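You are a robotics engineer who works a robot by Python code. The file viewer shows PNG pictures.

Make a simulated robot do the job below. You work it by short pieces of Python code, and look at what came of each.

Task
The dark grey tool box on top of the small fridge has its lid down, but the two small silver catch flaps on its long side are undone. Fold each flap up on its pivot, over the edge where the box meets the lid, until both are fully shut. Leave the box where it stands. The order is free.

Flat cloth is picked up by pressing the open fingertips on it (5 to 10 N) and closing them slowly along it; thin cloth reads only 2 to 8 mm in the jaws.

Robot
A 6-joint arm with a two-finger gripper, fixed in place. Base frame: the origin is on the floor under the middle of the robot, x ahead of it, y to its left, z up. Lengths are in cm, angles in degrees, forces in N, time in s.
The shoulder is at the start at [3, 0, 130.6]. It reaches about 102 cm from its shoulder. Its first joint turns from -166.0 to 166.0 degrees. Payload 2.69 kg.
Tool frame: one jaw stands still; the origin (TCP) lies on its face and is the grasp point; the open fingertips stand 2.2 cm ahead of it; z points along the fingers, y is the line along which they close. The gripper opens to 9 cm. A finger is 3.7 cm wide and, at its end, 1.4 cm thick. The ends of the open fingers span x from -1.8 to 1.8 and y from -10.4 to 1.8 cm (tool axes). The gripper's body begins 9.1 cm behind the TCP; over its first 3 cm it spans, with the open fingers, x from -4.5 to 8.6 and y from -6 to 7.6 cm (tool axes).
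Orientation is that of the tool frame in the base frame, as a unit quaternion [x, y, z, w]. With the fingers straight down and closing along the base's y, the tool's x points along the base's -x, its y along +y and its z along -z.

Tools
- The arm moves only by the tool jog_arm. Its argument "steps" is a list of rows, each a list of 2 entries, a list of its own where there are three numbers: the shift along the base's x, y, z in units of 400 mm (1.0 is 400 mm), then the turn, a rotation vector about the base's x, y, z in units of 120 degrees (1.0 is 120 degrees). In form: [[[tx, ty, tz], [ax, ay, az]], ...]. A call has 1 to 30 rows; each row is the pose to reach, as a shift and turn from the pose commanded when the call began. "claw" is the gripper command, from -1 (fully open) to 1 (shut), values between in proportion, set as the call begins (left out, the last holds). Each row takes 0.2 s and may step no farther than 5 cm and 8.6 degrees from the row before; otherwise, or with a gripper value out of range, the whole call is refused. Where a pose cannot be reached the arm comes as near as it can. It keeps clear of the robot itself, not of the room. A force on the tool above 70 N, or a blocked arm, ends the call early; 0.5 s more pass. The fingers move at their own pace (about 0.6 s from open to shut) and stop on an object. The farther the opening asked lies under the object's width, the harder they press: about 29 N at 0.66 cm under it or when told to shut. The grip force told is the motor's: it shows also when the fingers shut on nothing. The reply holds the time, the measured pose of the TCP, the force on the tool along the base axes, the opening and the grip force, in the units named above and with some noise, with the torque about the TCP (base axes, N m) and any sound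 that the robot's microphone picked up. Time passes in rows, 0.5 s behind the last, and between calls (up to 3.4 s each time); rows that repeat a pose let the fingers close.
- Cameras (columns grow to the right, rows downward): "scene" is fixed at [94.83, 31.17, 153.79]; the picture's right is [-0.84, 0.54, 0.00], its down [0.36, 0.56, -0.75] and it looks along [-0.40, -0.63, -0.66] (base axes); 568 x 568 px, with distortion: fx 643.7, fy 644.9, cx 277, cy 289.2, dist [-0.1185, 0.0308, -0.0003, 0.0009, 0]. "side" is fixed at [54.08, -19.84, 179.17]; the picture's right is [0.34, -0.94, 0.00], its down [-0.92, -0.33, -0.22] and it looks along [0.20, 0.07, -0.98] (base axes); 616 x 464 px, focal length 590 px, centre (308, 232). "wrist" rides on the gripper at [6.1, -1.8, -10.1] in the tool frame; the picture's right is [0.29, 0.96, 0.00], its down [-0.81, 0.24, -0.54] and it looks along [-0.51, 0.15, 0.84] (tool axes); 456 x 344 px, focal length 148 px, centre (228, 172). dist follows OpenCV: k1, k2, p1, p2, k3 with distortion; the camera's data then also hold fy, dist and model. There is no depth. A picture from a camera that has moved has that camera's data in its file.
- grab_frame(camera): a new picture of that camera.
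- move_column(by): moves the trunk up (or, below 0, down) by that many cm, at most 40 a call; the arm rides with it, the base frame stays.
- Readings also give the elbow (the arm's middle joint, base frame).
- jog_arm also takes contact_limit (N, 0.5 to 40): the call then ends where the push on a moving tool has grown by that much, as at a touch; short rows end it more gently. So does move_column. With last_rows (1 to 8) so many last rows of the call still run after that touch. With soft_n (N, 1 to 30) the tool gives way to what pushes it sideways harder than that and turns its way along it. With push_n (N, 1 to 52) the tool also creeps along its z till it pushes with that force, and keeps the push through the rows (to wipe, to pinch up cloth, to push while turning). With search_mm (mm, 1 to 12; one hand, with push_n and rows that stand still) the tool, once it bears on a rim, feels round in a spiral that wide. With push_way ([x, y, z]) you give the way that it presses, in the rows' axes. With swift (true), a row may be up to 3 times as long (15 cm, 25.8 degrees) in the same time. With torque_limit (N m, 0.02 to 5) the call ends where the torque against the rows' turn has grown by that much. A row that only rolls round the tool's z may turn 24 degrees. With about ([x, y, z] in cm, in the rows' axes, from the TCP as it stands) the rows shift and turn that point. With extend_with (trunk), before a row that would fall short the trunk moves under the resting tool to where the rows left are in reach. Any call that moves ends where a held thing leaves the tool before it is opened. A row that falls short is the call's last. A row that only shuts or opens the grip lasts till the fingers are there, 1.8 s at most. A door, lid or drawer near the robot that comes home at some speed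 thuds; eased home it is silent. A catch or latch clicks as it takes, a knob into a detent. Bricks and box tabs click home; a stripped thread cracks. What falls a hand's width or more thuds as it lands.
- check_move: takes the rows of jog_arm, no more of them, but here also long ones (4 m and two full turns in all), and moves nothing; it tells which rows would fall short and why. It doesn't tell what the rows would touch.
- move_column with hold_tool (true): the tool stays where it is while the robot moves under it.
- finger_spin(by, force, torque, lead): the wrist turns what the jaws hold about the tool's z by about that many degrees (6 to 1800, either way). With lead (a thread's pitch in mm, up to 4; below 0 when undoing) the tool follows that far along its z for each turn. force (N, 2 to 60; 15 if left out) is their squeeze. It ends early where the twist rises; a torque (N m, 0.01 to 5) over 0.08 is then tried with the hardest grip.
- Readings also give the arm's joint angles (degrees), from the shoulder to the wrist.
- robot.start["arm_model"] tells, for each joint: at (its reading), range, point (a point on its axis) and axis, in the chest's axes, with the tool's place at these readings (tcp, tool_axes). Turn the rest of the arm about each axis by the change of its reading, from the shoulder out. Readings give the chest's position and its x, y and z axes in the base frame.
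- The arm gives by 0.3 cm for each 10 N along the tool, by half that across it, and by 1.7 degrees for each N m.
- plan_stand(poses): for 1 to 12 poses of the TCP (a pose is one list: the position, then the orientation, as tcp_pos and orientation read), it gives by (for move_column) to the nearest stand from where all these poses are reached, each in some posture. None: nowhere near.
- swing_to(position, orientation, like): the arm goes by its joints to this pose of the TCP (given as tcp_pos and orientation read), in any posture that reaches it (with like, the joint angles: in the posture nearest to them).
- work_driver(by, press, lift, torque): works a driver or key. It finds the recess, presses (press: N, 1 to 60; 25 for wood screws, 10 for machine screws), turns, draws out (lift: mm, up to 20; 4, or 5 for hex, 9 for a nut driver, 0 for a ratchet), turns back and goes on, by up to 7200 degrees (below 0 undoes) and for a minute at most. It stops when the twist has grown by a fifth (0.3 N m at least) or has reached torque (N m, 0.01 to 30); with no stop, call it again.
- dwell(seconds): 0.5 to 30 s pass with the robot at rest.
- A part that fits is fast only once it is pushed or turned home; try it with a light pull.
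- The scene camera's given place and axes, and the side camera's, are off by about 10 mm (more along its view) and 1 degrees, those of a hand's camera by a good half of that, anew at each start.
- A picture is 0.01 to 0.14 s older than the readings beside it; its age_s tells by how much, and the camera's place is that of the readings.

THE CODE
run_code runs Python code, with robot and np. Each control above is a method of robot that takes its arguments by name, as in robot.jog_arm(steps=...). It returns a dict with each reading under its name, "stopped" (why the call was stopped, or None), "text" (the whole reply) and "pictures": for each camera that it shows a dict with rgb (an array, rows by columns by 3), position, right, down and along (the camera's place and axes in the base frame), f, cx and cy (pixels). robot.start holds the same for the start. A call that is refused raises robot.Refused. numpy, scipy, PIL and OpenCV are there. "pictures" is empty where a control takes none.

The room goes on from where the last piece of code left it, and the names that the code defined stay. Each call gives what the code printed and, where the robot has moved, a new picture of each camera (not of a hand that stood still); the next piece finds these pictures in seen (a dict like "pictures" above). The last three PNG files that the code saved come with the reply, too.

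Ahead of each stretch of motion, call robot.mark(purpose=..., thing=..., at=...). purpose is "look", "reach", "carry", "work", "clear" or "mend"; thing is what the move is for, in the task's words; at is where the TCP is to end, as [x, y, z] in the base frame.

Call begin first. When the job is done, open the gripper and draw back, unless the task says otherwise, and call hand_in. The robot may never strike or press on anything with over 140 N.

Request:
begin()

```text
The code runs in /workdir/runs/start0.
time: 0.0
tcp_pos: [43.46, -30.37, 118.28]
orientation: [0.0, 1.0, 0.0, -0.001]
contact_force: [0.5, 0.9, -0.2]
moment: [0.02, 0.04, 0.02]
grip_width: 8.99
grasp_force: 0.1
joint angles: [36.8, 25.0, 0.0, 109.4, 0.0, 45.4, -36.8]
elbow: [19.54, -12.29, 165.94]
trunk travel left (down, up): [-37.5, 16.5]
chest position: [0.2, -0.17, 130.55]
chest axes: [[1.0, 0.0, -0.0024], [0.0, 1.0, 0.0015], [0.0024, -0.0015, 1.0]]
at 0 s; pictures: scene, wrist, side
```

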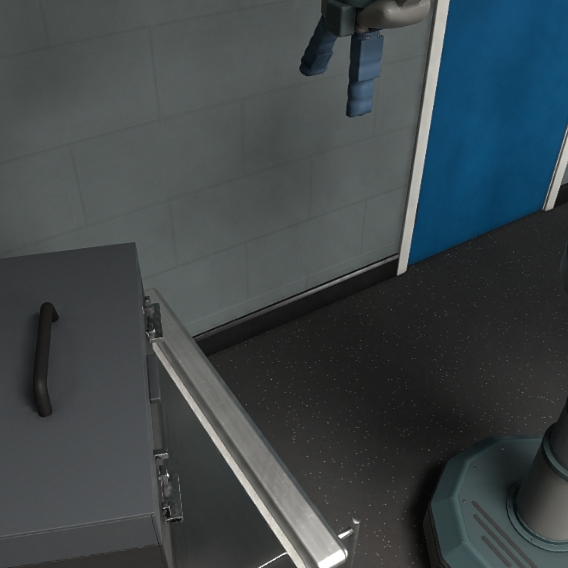

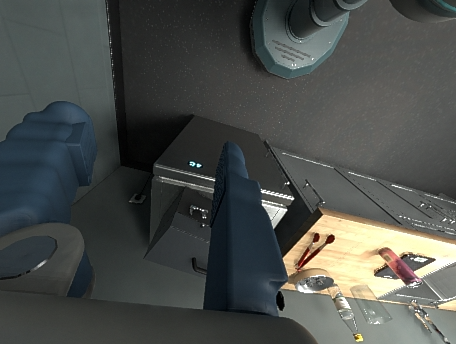

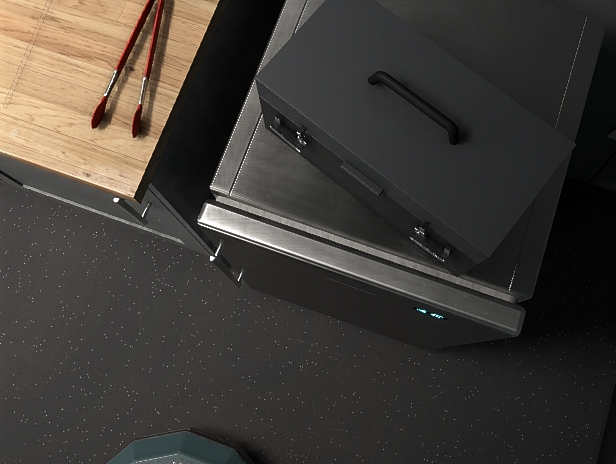

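```python
from PIL import Image
import cv2, json
S=robot.start
print(S.keys())
for k,v in S['pictures'].items():
    print(k,{a:(b if a!='rgb' else b.shape) for a,b in v.items()})
print(S['arm_model'])
def crop(p,box,s,name,gain=1.0,gamma=1.0):
    im=p['rgb'] if isinstance(p,dict) else p
    x0,y0,x1,y1=box
    c=im[y0:y1,x0:x1].astype(np.float32)/255
    c=np.clip((c**gamma)*gain,0,1)
    c=cv2.resize((c*255).astype(np.uint8),None,fx=s,fy=s,interpolation=cv2.INTER_CUBIC)
    Image.fromarray(c).save(name)
P=S['pictures']
crop(P['side'],(240,70,520,300),4,'a.png',gamma=0.6)
crop(P['scene'],(110,270,230,550),4,'b.png',gamma=0.7)
crop(P['wrist'],(130,130,310,290),5,'c.png',gamma=0.7)
```

```text
dict_keys(['stopped', 'text', 'time', 'tcp_pos', 'orientation', 'contact_force', 'moment', 'grip_width', 'grasp_force', 'joint angles', 'elbow', 'trunk travel left (down, up)', 'chest position', 'chest axes', 'pictures', 'arm_model'])
scene {'position': array([ 94.83,  31.17, 153.79]), 'right': array([-0.8424,  0.5388,  0.    ]), 'down': array([ 0.3581,  0.5598, -0.7472]), 'along': array([-0.4026, -0.6295, -0.6646]), 'f': 643.7, 'cx': 277.0, 'cy': 289.2, 'fy': 644.9, 'dist': array([-0.1185,  0.0308, -0.0003,  0.0009,  0.    ]), 'model': 'radial', 'age_s': 0.048, 'rgb': (568, 568, 3)}
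wrist {'position': array([ 37.44, -32.21, 128.4 ]), 'right': array([-2.892e-01,  9.573e-01, -7.000e-04]), 'down': array([0.8087, 0.2447, 0.535 ]), 'along': array([ 0.5122,  0.1542, -0.8448]), 'f': 148.1, 'cx': 228.0, 'cy': 172.0, 'age_s': 0.023, 'rgb': (344, 456, 3)}
side {'position': array([ 54.08, -19.84, 179.17]), 'right': array([ 0.3371, -0.9415,  0.    ]), 'down': array([-0.9193, -0.3292, -0.2155]), 'along': array([ 0.2029,  0.0727, -0.9765]), 'f': 589.8, 'cx': 308.0, 'cy': 232.0, 'age_s': 0.045, 'rgb': (464, 616, 3)}
{'at': [36.85, 25.04, 0.0, 109.44, -0.04, 45.41, -36.81], 'range': [[-164.0, 164.0], [-84.0, 118.0], [0.0, 0.0], [2.0, 147.0], [-164.0, 164.0], [-115.0, 115.0], [-172.0, 172.0]], 'point': [[2.73, 0.17, -17.24], [2.69, 0.2, 0.07], [6.78, -2.87, 11.11], [19.21, -12.19, 35.21], [28.28, -18.99, 29.67], [42.85, -29.91, 11.88], [42.88, -29.93, 4.88]], 'axis': [[0.0024, -0.0015, -1.0], [0.5997, 0.8002, 0.0002], [0.0, 0.0, 0.0], [0.5997, 0.8002, 0.0002], [0.5726, -0.429, -0.6986], [0.5993, 0.8005, -0.0003], [0.0037, -0.0031, -1.0]], 'slides': [False, False, False, False, False, False, False], 'tcp': [42.94, -29.98, -11.92], 'tool_axes': [[-1.0, 0.0003, -0.0037], [0.0003, 1.0, -0.0031], [0.0037, -0.0031, -1.0]]}
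at 0 s; pictures: a.png, b.png, c.png
```

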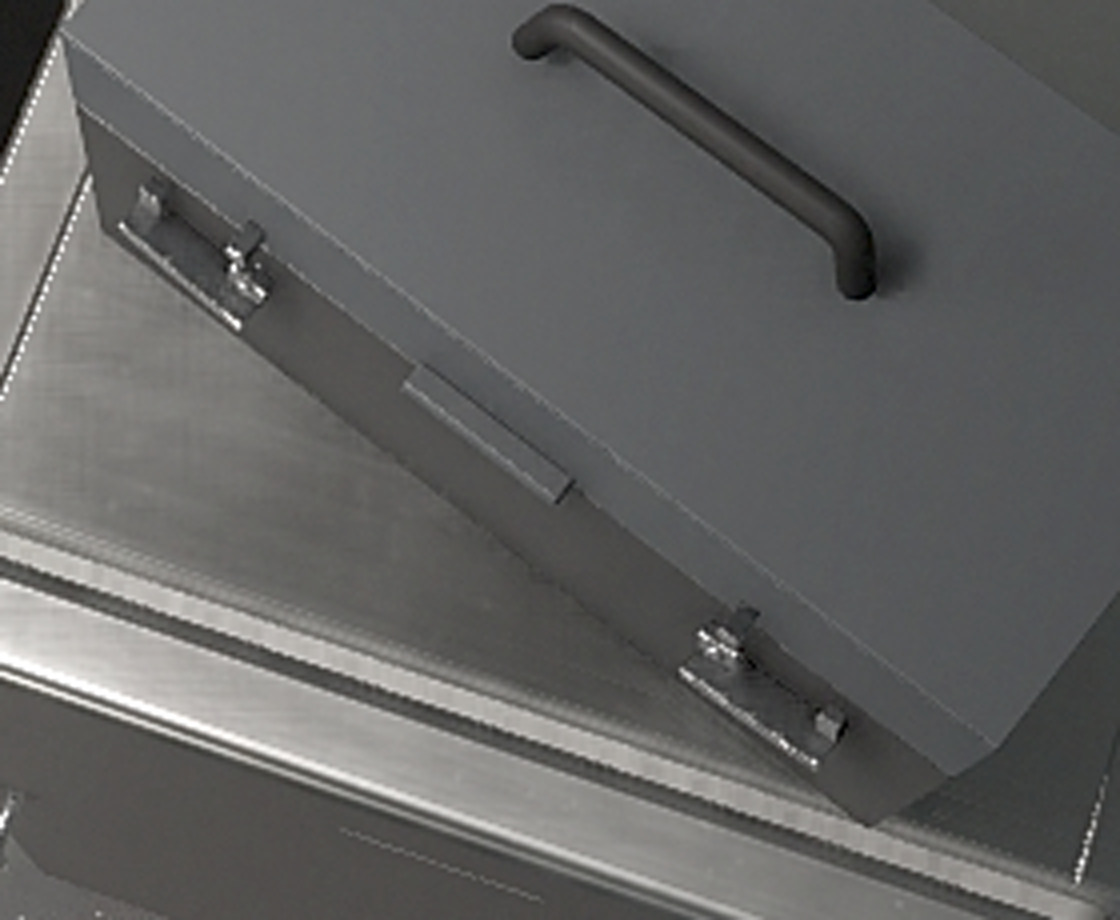

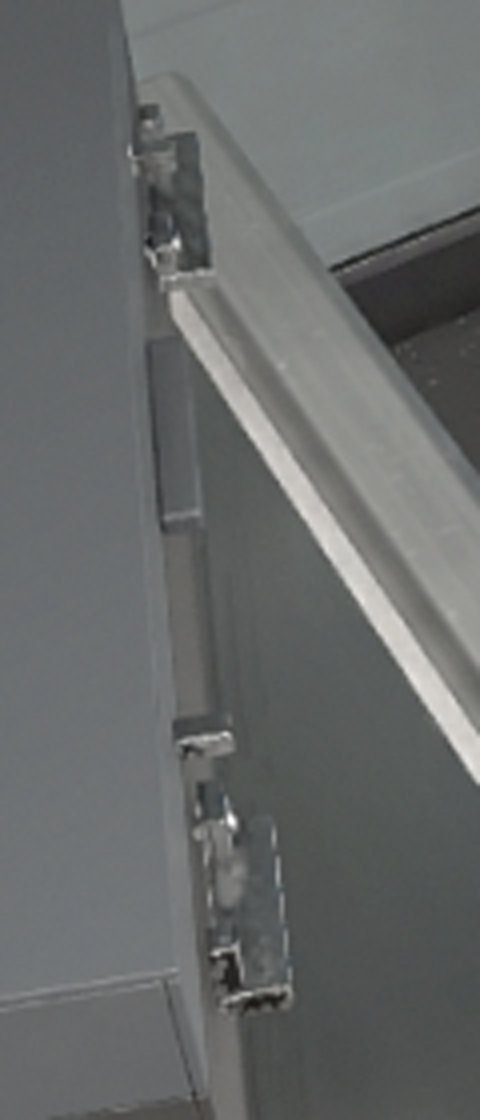

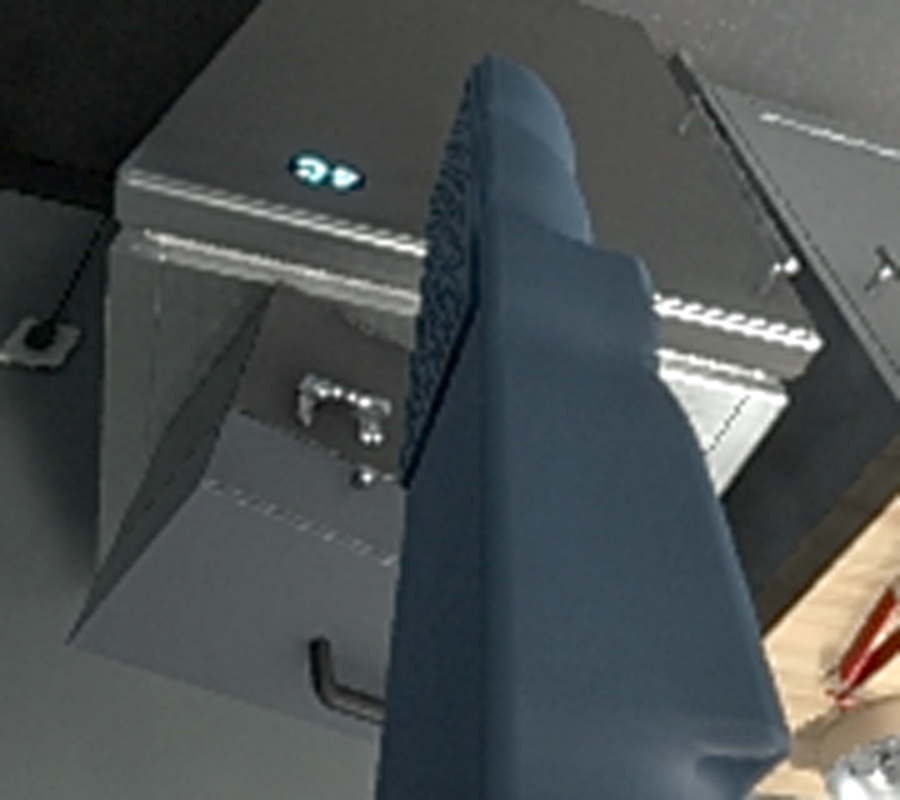

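```python
def avg(cam,n=8):
    ps=[]
    for i in range(n):
        r=robot.grab_frame(camera=cam)
        p=r['pictures'][cam]
        ps.append(p['rgb'].astype(np.float32))
    q=dict(p); q['rgb']=np.mean(ps,0)
    return q
A={c:avg(c) for c in ['side','scene','wrist']}
def crop(p,box,s,name=None,gain=1.0,gamma=1.0):
    im=p['rgb'] if isinstance(p,dict) else p
    x0,y0,x1,y1=box
    c=im[y0:y1,x0:x1].astype(np.float32)/255
    c=cv2.resize(c,None,fx=s,fy=s,interpolation=cv2.INTER_LANCZOS4)
    c=np.clip((np.clip(c,0,1)**gamma)*gain,0,1)
    c=(c*255).astype(np.uint8)
    if name: Image.fromarray(c).save(name)
    return c
a=crop(A['side'],(260,105,320,165),12,gamma=0.6,gain=1.2)
b=crop(A['side'],(402,212,462,272),12,gamma=0.6,gain=1.2)
Image.fromarray(np.hstack([a,b])).save('a.png')
a=crop(A['scene'],(130,275,180,365),10,gamma=0.7,gain=1.2)
b=crop(A['scene'],(145,440,195,530),10,gamma=0.7,gain=1.2)
Image.fromarray(np.hstack([a,b])).save('b.png')
crop(A['wrist'],(175,190,220,240),16,'c.png',gamma=0.7,gain=1.2);
```

```text
at 0 s; pictures: a.png, b.png, c.png
```

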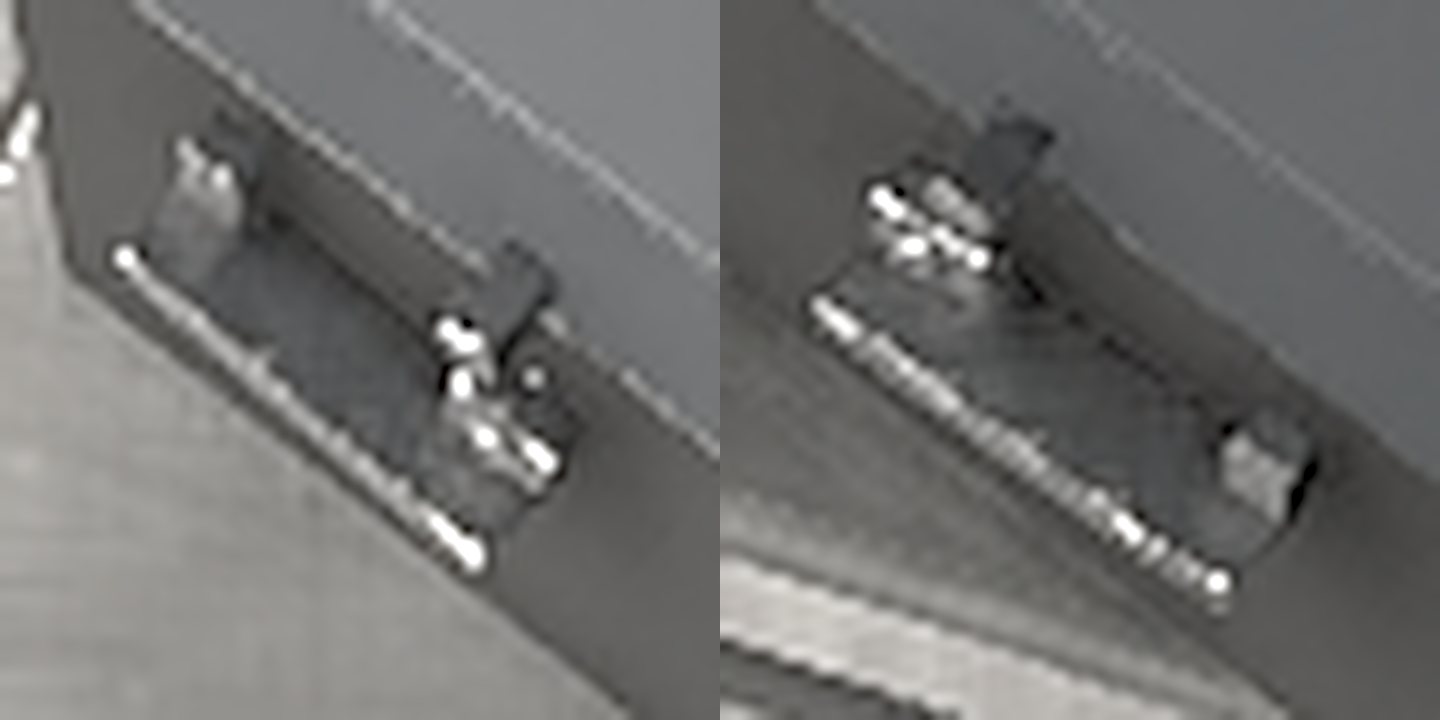

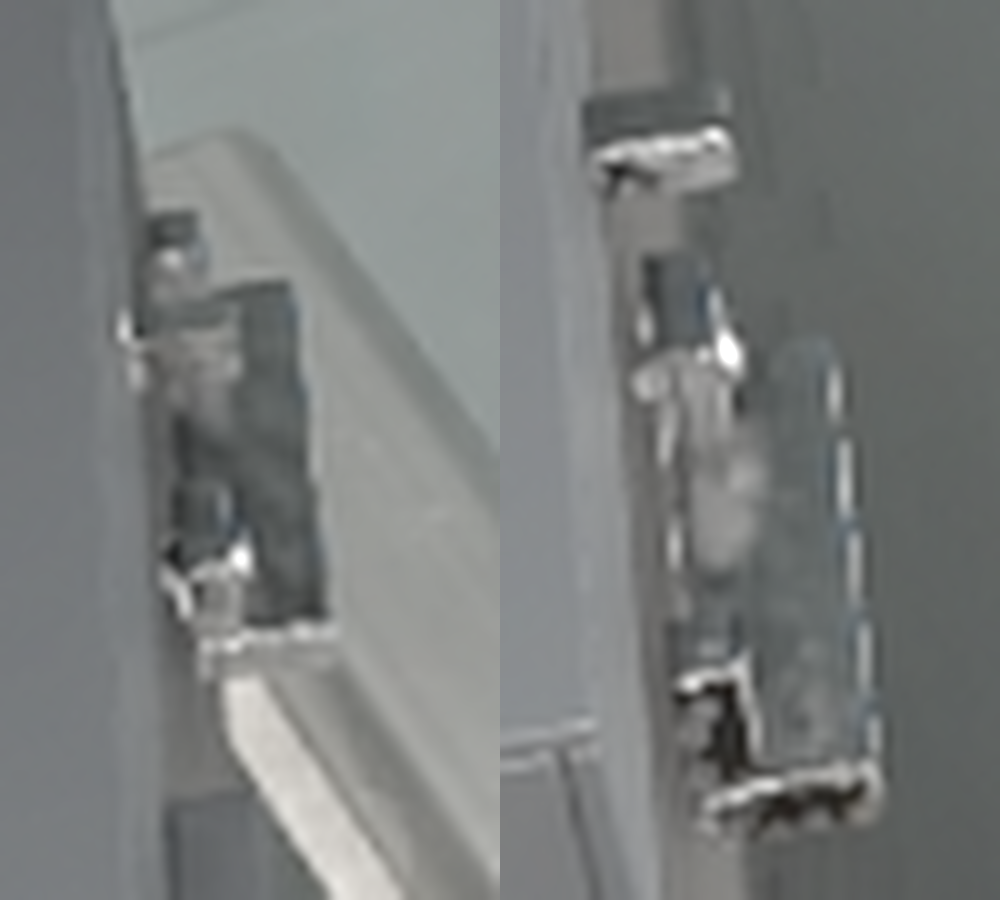

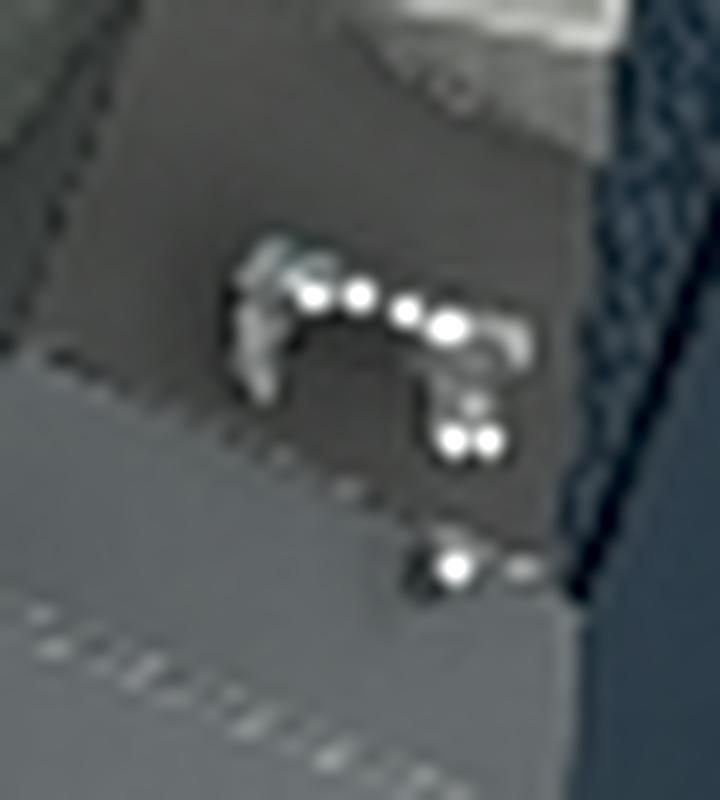

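```python
def gridcrop(p,box,s,gamma=0.6,gain=1.2,step=5):
    c=crop(p,box,s,gamma=gamma,gain=gain).copy()
    x0,y0,x1,y1=box
    for x in range((x0//step+1)*step,x1,step):
        X=int((x-x0+0.5)*s)
        cv2.line(c,(X,0),(X,8),(255,255,0),1)
        if x%(2*step)==0: cv2.putText(c,str(x),(X-12,20),0,0.4,(255,255,0),1)
    for y in range((y0//step+1)*step,y1,step):
        Y=int((y-y0+0.5)*s)
        cv2.line(c,(0,Y),(8,Y),(255,255,0),1)
        if y%(2*step)==0: cv2.putText(c,str(y),(10,Y+4),0,0.4,(255,255,0),1)
    for x in range((x0//step+1)*step,x1,step):
        for y in range((y0//step+1)*step,y1,step):
            cv2.circle(c,(int((x-x0+0.5)*s),int((y-y0+0.5)*s)),1,(255,0,0),-1)
    return c
def sheet(items,name,cols=3):
    ims=[gridcrop(p,(x-20,y-20,x+20,y+20),12) for p,x,y in items]
    while len(ims)%cols: ims.append(np.zeros_like(ims[0]))
    Image.fromarray(np.vstack([np.hstack(ims[i:i+cols]) for i in range(0,len(ims),cols)])).save(name)
sheet([(A['side'],258,86),(A['side'],482,262),(A['side'],572,146),(A['side'],457,272),(A['side'],347,166),(A['side'],380,192)],'a.png')
sheet([(A['scene'],135,245),(A['scene'],155,528),(A['scene'],155,358),(A['scene'],155,398),(A['scene'],48,312),(A['scene'],44,405)],'b.png')
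sheet([(A['wrist'],174,220),(A['wrist'],146,256),(A['wrist'],186,190),(A['wrist'],196,262),(A['wrist'],156,168),(A['wrist'],290,200)],'c.png')
```

```text
at 0 s; pictures: a.png, b.png, c.png
```

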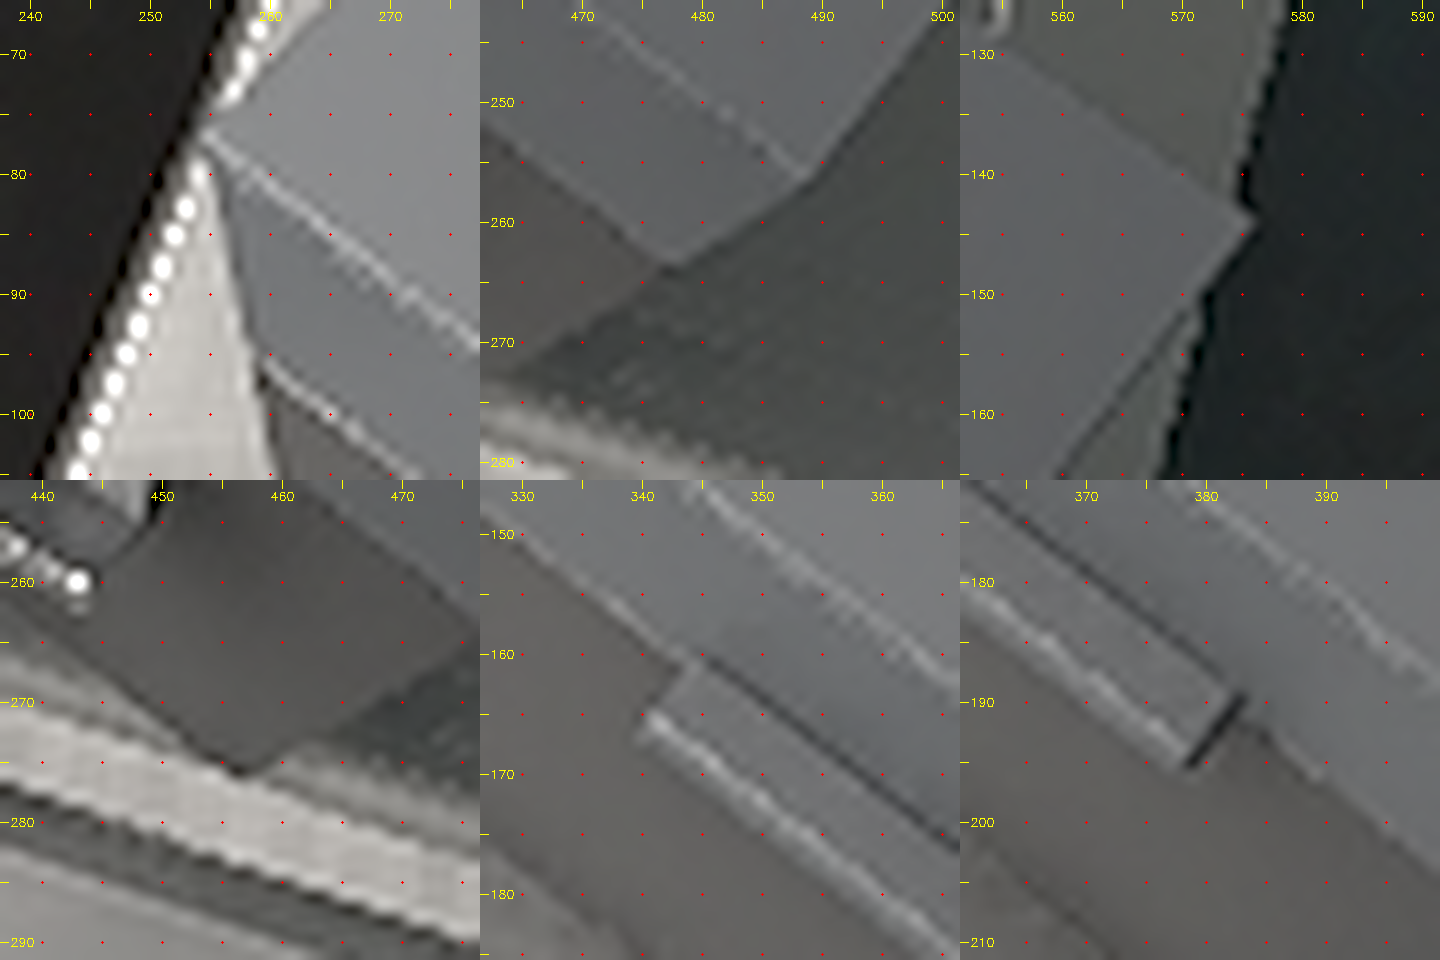

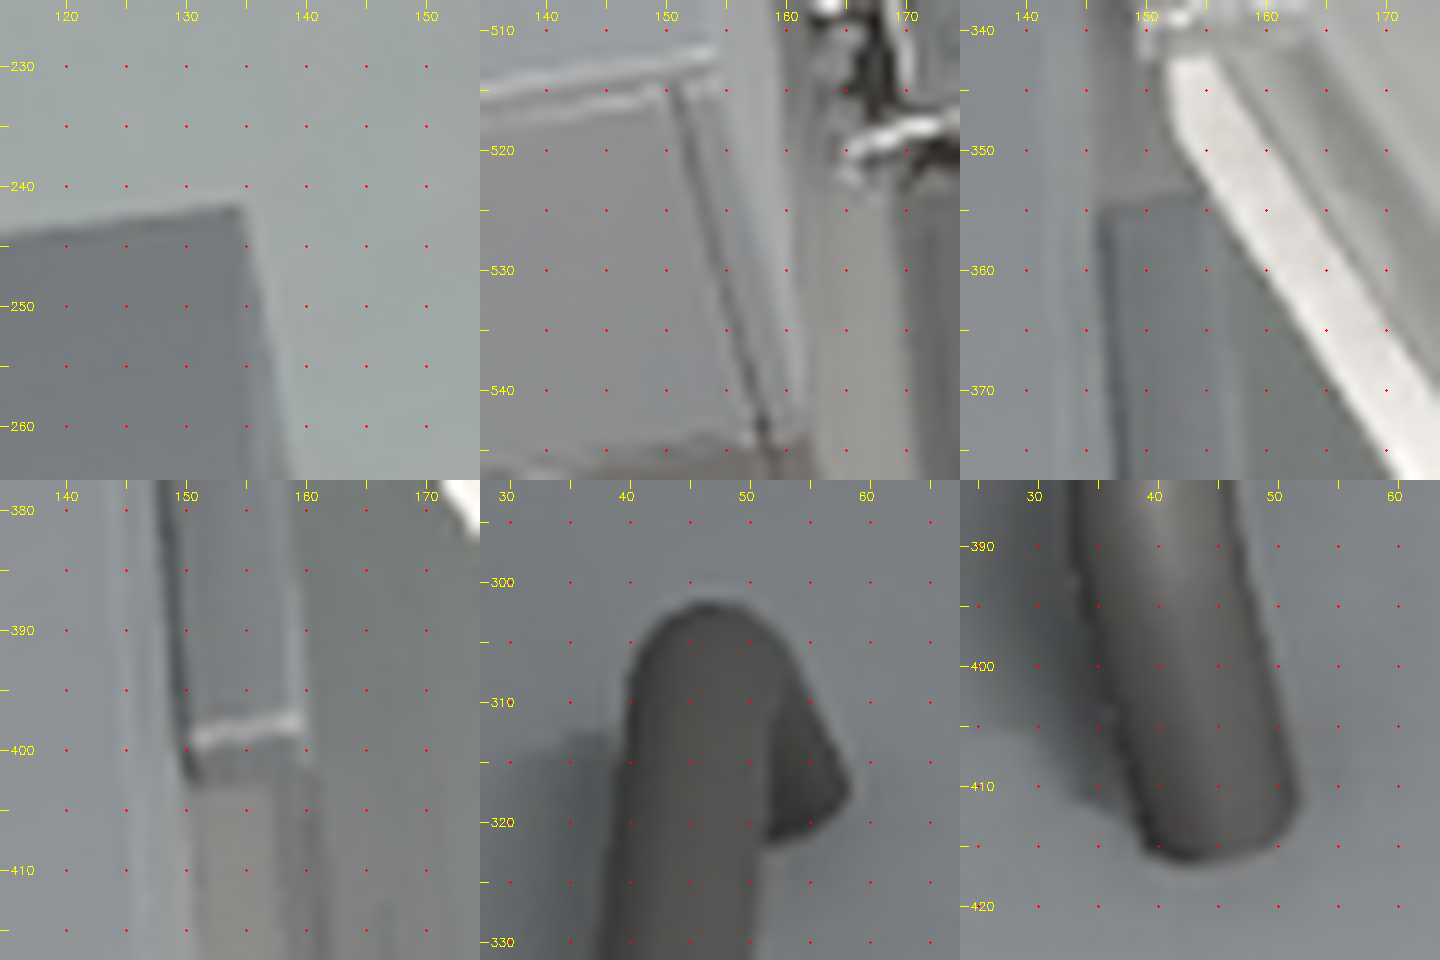

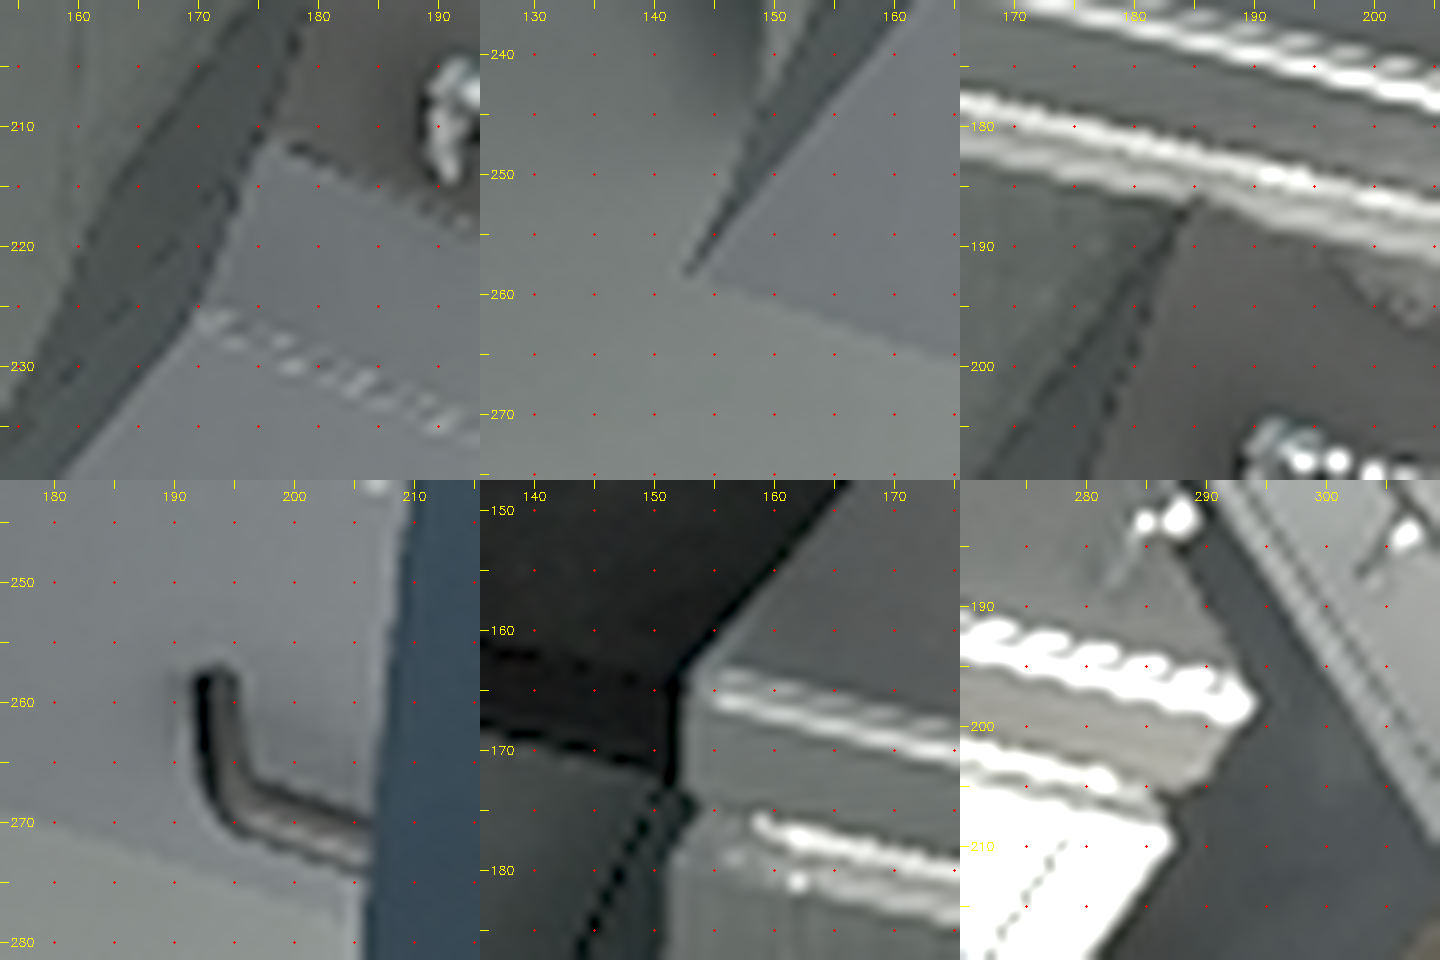

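```python
from scipy.spatial.transform import Rotation as Rot
from scipy.optimize import least_squares
np.set_printoptions(precision=2,suppress=True,linewidth=150)
def camR(p): return np.array([p['right'],p['down'],p['along']])
def Kd(p):
    return np.array([[p['f'],0,p['cx']],[0,p.get('fy',p['f']),p['cy']],[0,0,1.]]), np.array(p.get('dist',np.zeros(5)),float)
def proj(p,X):
    X=np.atleast_2d(np.array(X,float)); c=(X-p['position'])@camR(p).T
    K,d=Kd(p)
    uv,_=cv2.projectPoints(c,np.zeros(3),np.zeros(3),K,d)
    return uv.reshape(-1,2)
def ray(p,uv):
    K,d=Kd(p)
    n=cv2.undistortPoints(np.array([[uv]],float),K,d).ravel()
    v=camR(p).T@np.array([n[0],n[1],1]); return v/np.linalg.norm(v)
def tri(obs):
    M=np.zeros((3,3));b=np.zeros(3)
    for p,uv in obs:
        v=ray(p,uv);Q=np.eye(3)-np.outer(v,v);M+=Q;b+=Q@p['position']
    X=np.linalg.solve(M,b)
    return X,[np.round(proj(p,X)[0]-uv,1) for p,uv in obs]
sd,sc,wr=A['side'],A['scene'],A['wrist']
pts={
'lidTR':[(sd,(489,256.3)),(sc,(134.7,241.6)),(wr,(170,225.7))],
'lidTL':[(sd,(254.5,76.5)),(sc,(154.2,511.5))],
'lidBL':[(sd,(259,95.5)),(sc,(161.5,544))],
'lidBR':[(sd,(477.5,263.5)),(wr,(175.7,211))],
'lidTRback':[(sd,(576,144)),(wr,(142.7,258.3))],
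'botR':[(sd,(457,276.3)),(wr,(184.5,186))],
'tabL':[(sd,(340.5,165)),(sc,(159.7,397.5))],
'tabR':[(sd,(378.5,195)),(sc,(155,353.3))],
'handleR':[(sd,(454,140.5)),(sc,(52,317)),(wr,(193.5,258.5))],
'flapL_out':[(sd,(270,126)),(sc,(182.3,517))],
'flapL_in':[(sd,(299.3,151)),(sc,(177.5,473.5))],
'flapR_out':[(sd,(443,260)),(sc,(159,303))],
'flapR_in':[(sd,(410,237.5)),(sc,(162.5,337.5))],
'pegL':[(sd,(297.7,132.5)),(sc,(167.5,453))],
'pegR':[(sd,(420.5,228)),(sc,(153.5,307)),(wr,(203,225))],
}
T={}
for k,o in pts.items():
    T[k],e=tri(o);print(k,T[k],e)
```

```text
lidTR [ 74.63 -37.45 101.77] [array([-4.3,  2.7]), array([-6.1, -2.9]), array([ 0.7, -0.8])]
lidTL [ 88.71   0.88 101.85] [array([-1.5,  1.1]), array([-2.9, -0.4])]
lidBL [88.83  0.77 95.58] [array([-1.3,  1. ]), array([-2.6, -0.4])]
lidBR [ 75.06 -37.76  96.44] [array([-0.9, -0.2]), array([-0.4,  0. ])]
lidTRback [ 94.37 -44.82 102.04] [array([-0.1, -0. ]), array([-0.1,  0. ])]
botR [ 75.06 -38.02  84.05] [array([-0.1, -0. ]), array([-0.,  0.])]
tabL [ 81.76 -14.58  97.11] [array([-2.5,  2. ]), array([-4.1, -0.7])]
tabR [ 79.34 -21.21  96.94] [array([-2.7,  2.1]), array([-4. , -0.8])]
handleR [ 88.7  -28.48 102.22] [array([-2.7,  1.8]), array([-5. , -2.7]), array([ 0.5, -0.7])]
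flapL_out [85.52 -2.04 93.29] [array([-1.7,  1.3]), array([-3.2, -0.5])]
flapL_in [83.48 -7.56 92.36] [array([-1.9,  1.4]), array([-3.3, -0.5])]
flapR_out [ 74.02 -33.21  93.23] [array([-4.1,  3.1]), array([-5.3, -1.1])]
flapR_in [ 76.02 -27.79  92.13] [array([-3.3,  2.5]), array([-4.5, -0.9])]
pegL [84.28 -7.07 97.57] [array([-2.2,  1.7]), array([-3.9, -0.6])]
pegR [ 76.5  -28.25  97.96] [array([-2.8,  1.6]), array([-6.1, -3.1]), array([ 1.1, -1. ])]
at 0 s; pictures: none, as the robot has not moved
```

```python
def corr(p,d):
    q=dict(p); R=Rot.from_rotvec(np.radians(d[3:6])).as_matrix()
    q['position']=p['position']+d[:3]
    for k in ('right','down','along'): q[k]=R@p[k]
    return q
def frame(x):
    yaw=np.radians(x[3]); n=-np.array([np.cos(yaw),np.sin(yaw),0]); u=np.array([-np.sin(yaw),np.cos(yaw),0])
    return np.array(x[:3]),u,n
def model(x):
    o,u,n=frame(x); L,W,lh,H,tl,td,tz,hu=x[4:12]; Z=np.array([0,0,1.])
    f=lambda a,b,c:o+a*u+b*n+c*Z
    return {'lidTR':f(-L/2,0,0),'lidTL':f(L/2,0,0),'lidBL':f(L/2,0,-lh),'lidBR':f(-L/2,0,-lh),'lidTRback':f(-L/2,-W,0),
      'botR':f(-L/2,0,-H),'tabL':f(tl,td,-tz),'tabR':f(-tl,td,-tz),'handleR':f(-hu,-W/2,0)}
names={id(sd):0,id(sc):1,id(wr):2}
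def res(x):
    M=model(x); cams=[corr(c,x[12+6*i:18+6*i]) for i,c in enumerate((sd,sc,wr))]
    r=[]
    for k,X in M.items():
        for p,uv in pts[k]:
            r+=list((proj(cams[names[id(p)]],X)[0]-uv)/(1.0 if k=='handleR' else 0.5))
    r+=list(x[12:15]/0.7)+list(x[15:18]/0.6)+list(x[18:21]/0.7)+list(x[21:24]/0.6)+list(x[24:27]/0.4)+list(x[27:30]/0.35)
    return np.array(r)
x0=np.r_[81.7,-18.3,101.8,-20,40.8,21,6,18,3.5,1.2,5,7.5,np.zeros(18)]
s=least_squares(res,x0); xb=s.x
print(xb[:12]);print(xb[12:].reshape(3,6));print(s.fun)
print(np.sqrt(np.diag(np.linalg.inv(s.jac.T@s.jac)))[:12])
sd2,sc2,wr2=[corr(c,xb[12+6*i:18+6*i]) for i,c in enumerate((sd,sc,wr))]
C2=[sd2,sc2,wr2]
o,u,n=frame(xb)
def tobox(X): return np.array([(X-o)@u,(X-o)@n,X[2]-o[2]])
for k,ob in pts.items():
    X,e=tri([(C2[names[id(p)]],uv) for p,uv in ob]);print(k,X,tobox(X),e)
```

```text
[ 81.52 -18.31 102.41 -20.24  40.6   20.26   5.82  17.74   3.48   1.23   4.49   7.14]
[[-0.3  -0.32 -0.28  0.57 -0.04 -0.39]
 [ 0.42  0.04 -0.16 -0.56  0.88  0.62]
 [-0.04  0.09  0.14  0.27  0.07  0.04]]
[ 0.26  0.16 -0.48 -0.25 -0.99  1.4   0.67  0.48 -0.55  0.73 -0.85 -0.81  0.55 -0.74 -0.73  0.55  0.2  -1.51 -0.18 -0.22  0.08  0.06  0.1  -0.28
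  1.38  0.29  0.23  0.61 -0.42  0.31  0.37 -0.46  0.66 -0.37  0.24 -0.09  0.41  0.5  -0.39 -0.63 -0.44 -0.45 -0.4   0.95 -0.07 -0.65  0.61  0.05
 -0.23 -0.93  1.46  1.03 -0.1   0.23  0.36  0.78  0.2   0.11]
[0.47 0.37 0.57 0.32 0.36 0.21 0.12 0.33 0.05 0.05 0.09 0.13]
lidTR [ 74.48 -37.34 102.3 ] [-20.29   0.03  -0.11] [array([-0.3,  0.4]), array([0.1, 0.5]), array([-0.3,  0.3])]
lidTL [ 88.52   0.77 102.51] [20.32  0.04  0.1 ] [array([-0., -0.]), array([ 0., -0.])]
lidBL [88.57  0.68 96.46] [20.26 -0.03 -5.95] [array([-0., -0.]), array([ 0.1, -0. ])]
lidBR [ 74.48 -37.31  96.91] [-20.26   0.04  -5.5 ] [array([-0.1, -0. ]), array([-0.1,  0. ])]
lidTRback [ 93.49 -44.38 102.42] [-20.31 -20.25   0.01] [array([-0.,  0.]), array([-0.,  0.])]
botR [ 74.5  -37.49  84.64] [-20.42  -0.05 -17.78] [array([0.8, 0.2]), array([0.4, 0. ])]
tabL [ 81.58 -14.58  98.  ] [ 3.52  1.24 -4.42] [array([-0.1,  0.1]), array([-0.1, -0. ])]
tabR [ 79.17 -21.16  97.88] [-3.48  1.22 -4.53] [array([ 0.2, -0.2]), array([0.3, 0.1])]
handleR [ 88.54 -28.42 102.58] [ -7.06 -10.07   0.17] [array([-0.2, -0.6]), array([ 0.5, -0.1]), array([-0.2, -0.1])]
flapL_out [85.26 -2.11 94.29] [16.5   2.1  -8.12] [array([-0.2,  0.1]), array([-0.3, -0.1])]
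flapL_in [83.23 -7.58 93.41] [10.66  2.11 -9.01] [array([-0.1,  0. ]), array([-0.1, -0. ])]
flapR_out [ 73.9  -32.96  94.45] [-16.38   2.09  -7.96] [array([-0.4,  0.3]), array([-0.5, -0.1])]
flapR_in [ 75.86 -27.6   93.33] [-10.67   2.1   -9.08] [array([-0., -0.]), array([-0.,  0.])]
pegL [84.08 -7.13 98.41] [11.38  1.47 -4.  ] [array([-0.3,  0.2]), array([-0.5, -0.1])]
pegR [ 76.28 -28.18  98.56] [-11.07   1.5   -3.85] [array([0.4, 0.2]), array([-0.4, -0.2]), array([ 0.3, -0.1])]
at 0 s; pictures: none, as the robot has not moved
```

```python
Z=np.array([0,0,1.])
def B(a,b,c): return o+a*u+b*n+c*Z
def overlay(p,box,s,segs,gamma=0.7,gain=1.2,pts_=()):
    c=crop(p,box,s,gamma=gamma,gain=gain).copy()
    f=lambda X:tuple(np.round((proj(p,X)[0]-box[:2]+0.5)*s).astype(int).tolist())
    for a,b,col in segs: cv2.line(c,f(a),f(b),col,1,cv2.LINE_AA)
    for a in pts_: cv2.circle(c,f(a),3,(255,255,0),1)
    return c
def cuboid(F,lo,hi,col):
    import itertools
    V=list(itertools.product(*zip(lo,hi)));S=[]
    for i,a in enumerate(V):
        for b in V[i+1:]:
            if sum(x!=y for x,y in zip(a,b))==1: S.append((F(*a),F(*b),col))
    return S
def toolF(pos,q):
    R=Rot.from_quat(q).as_matrix(); return lambda x,y,z: np.array(pos)+R@np.array([x,y,z])
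F=toolF(S['tcp_pos'],S['orientation'])
segs=cuboid(F,(-1.8,0,0),(1.8,1.8,2.2),(255,0,0))+cuboid(F,(-1.8,-10.4,0),(1.8,-9,2.2),(255,0,0))
a=overlay(sc2,(290,0,400,130),7,segs); b=overlay(sc,(290,0,400,130),7,[])
Image.fromarray(np.hstack([a,b])).save('a.png')
a=overlay(wr2,(0,80,300,344),4,segs)
Image.fromarray(a).save('b.png')
def flap(sg,phi,pu=11.2,pz=-8.1,d0=0.75,d1=1.15,r0=-0.7,r1=5.25):
    c,s_=np.cos(np.radians(phi)),np.sin(np.radians(phi))
    G=lambda r,t,b:B(sg*(pu+r*c-t*s_),b,pz+r*s_+t*c)
    S_=cuboid(G,(r0,-d1,0.4),(r1,-d0,2.1),(255,0,0))+cuboid(G,(r1-0.8,-d0,0.4),(r1,0.7,1.2),(0,255,0))
    S_+=cuboid(lambda a,b,c:B(sg*a,b,c),(pu-0.4,0,-4.6),(pu+0.4,1.5,-3.9),(0,255,255))
    for k in range(12):
        for b in (0,1.2):
            S_.append((G(.7*np.cos(k*np.pi/6),.7*np.sin(k*np.pi/6),b),G(.7*np.cos((k+1)*np.pi/6),.7*np.sin((k+1)*np.pi/6),b),(255,255,0)))
    return S_
sg=flap(1,9)+flap(-1,10)
r1=np.hstack([overlay(sd2,(260,105,320,165),10,sg),overlay(sd2,(402,212,462,272),10,sg),overlay(wr2,(180,195,220,235),15,sg)])
r2=np.hstack([overlay(sc2,(120,280,210,360),10,sg),overlay(sc2,(125,445,215,525),10,sg)])
Image.fromarray(np.vstack([r1,r2])).save('c.png')
```

```text
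at 0 s; pictures: a.png, b.png, c.png
```

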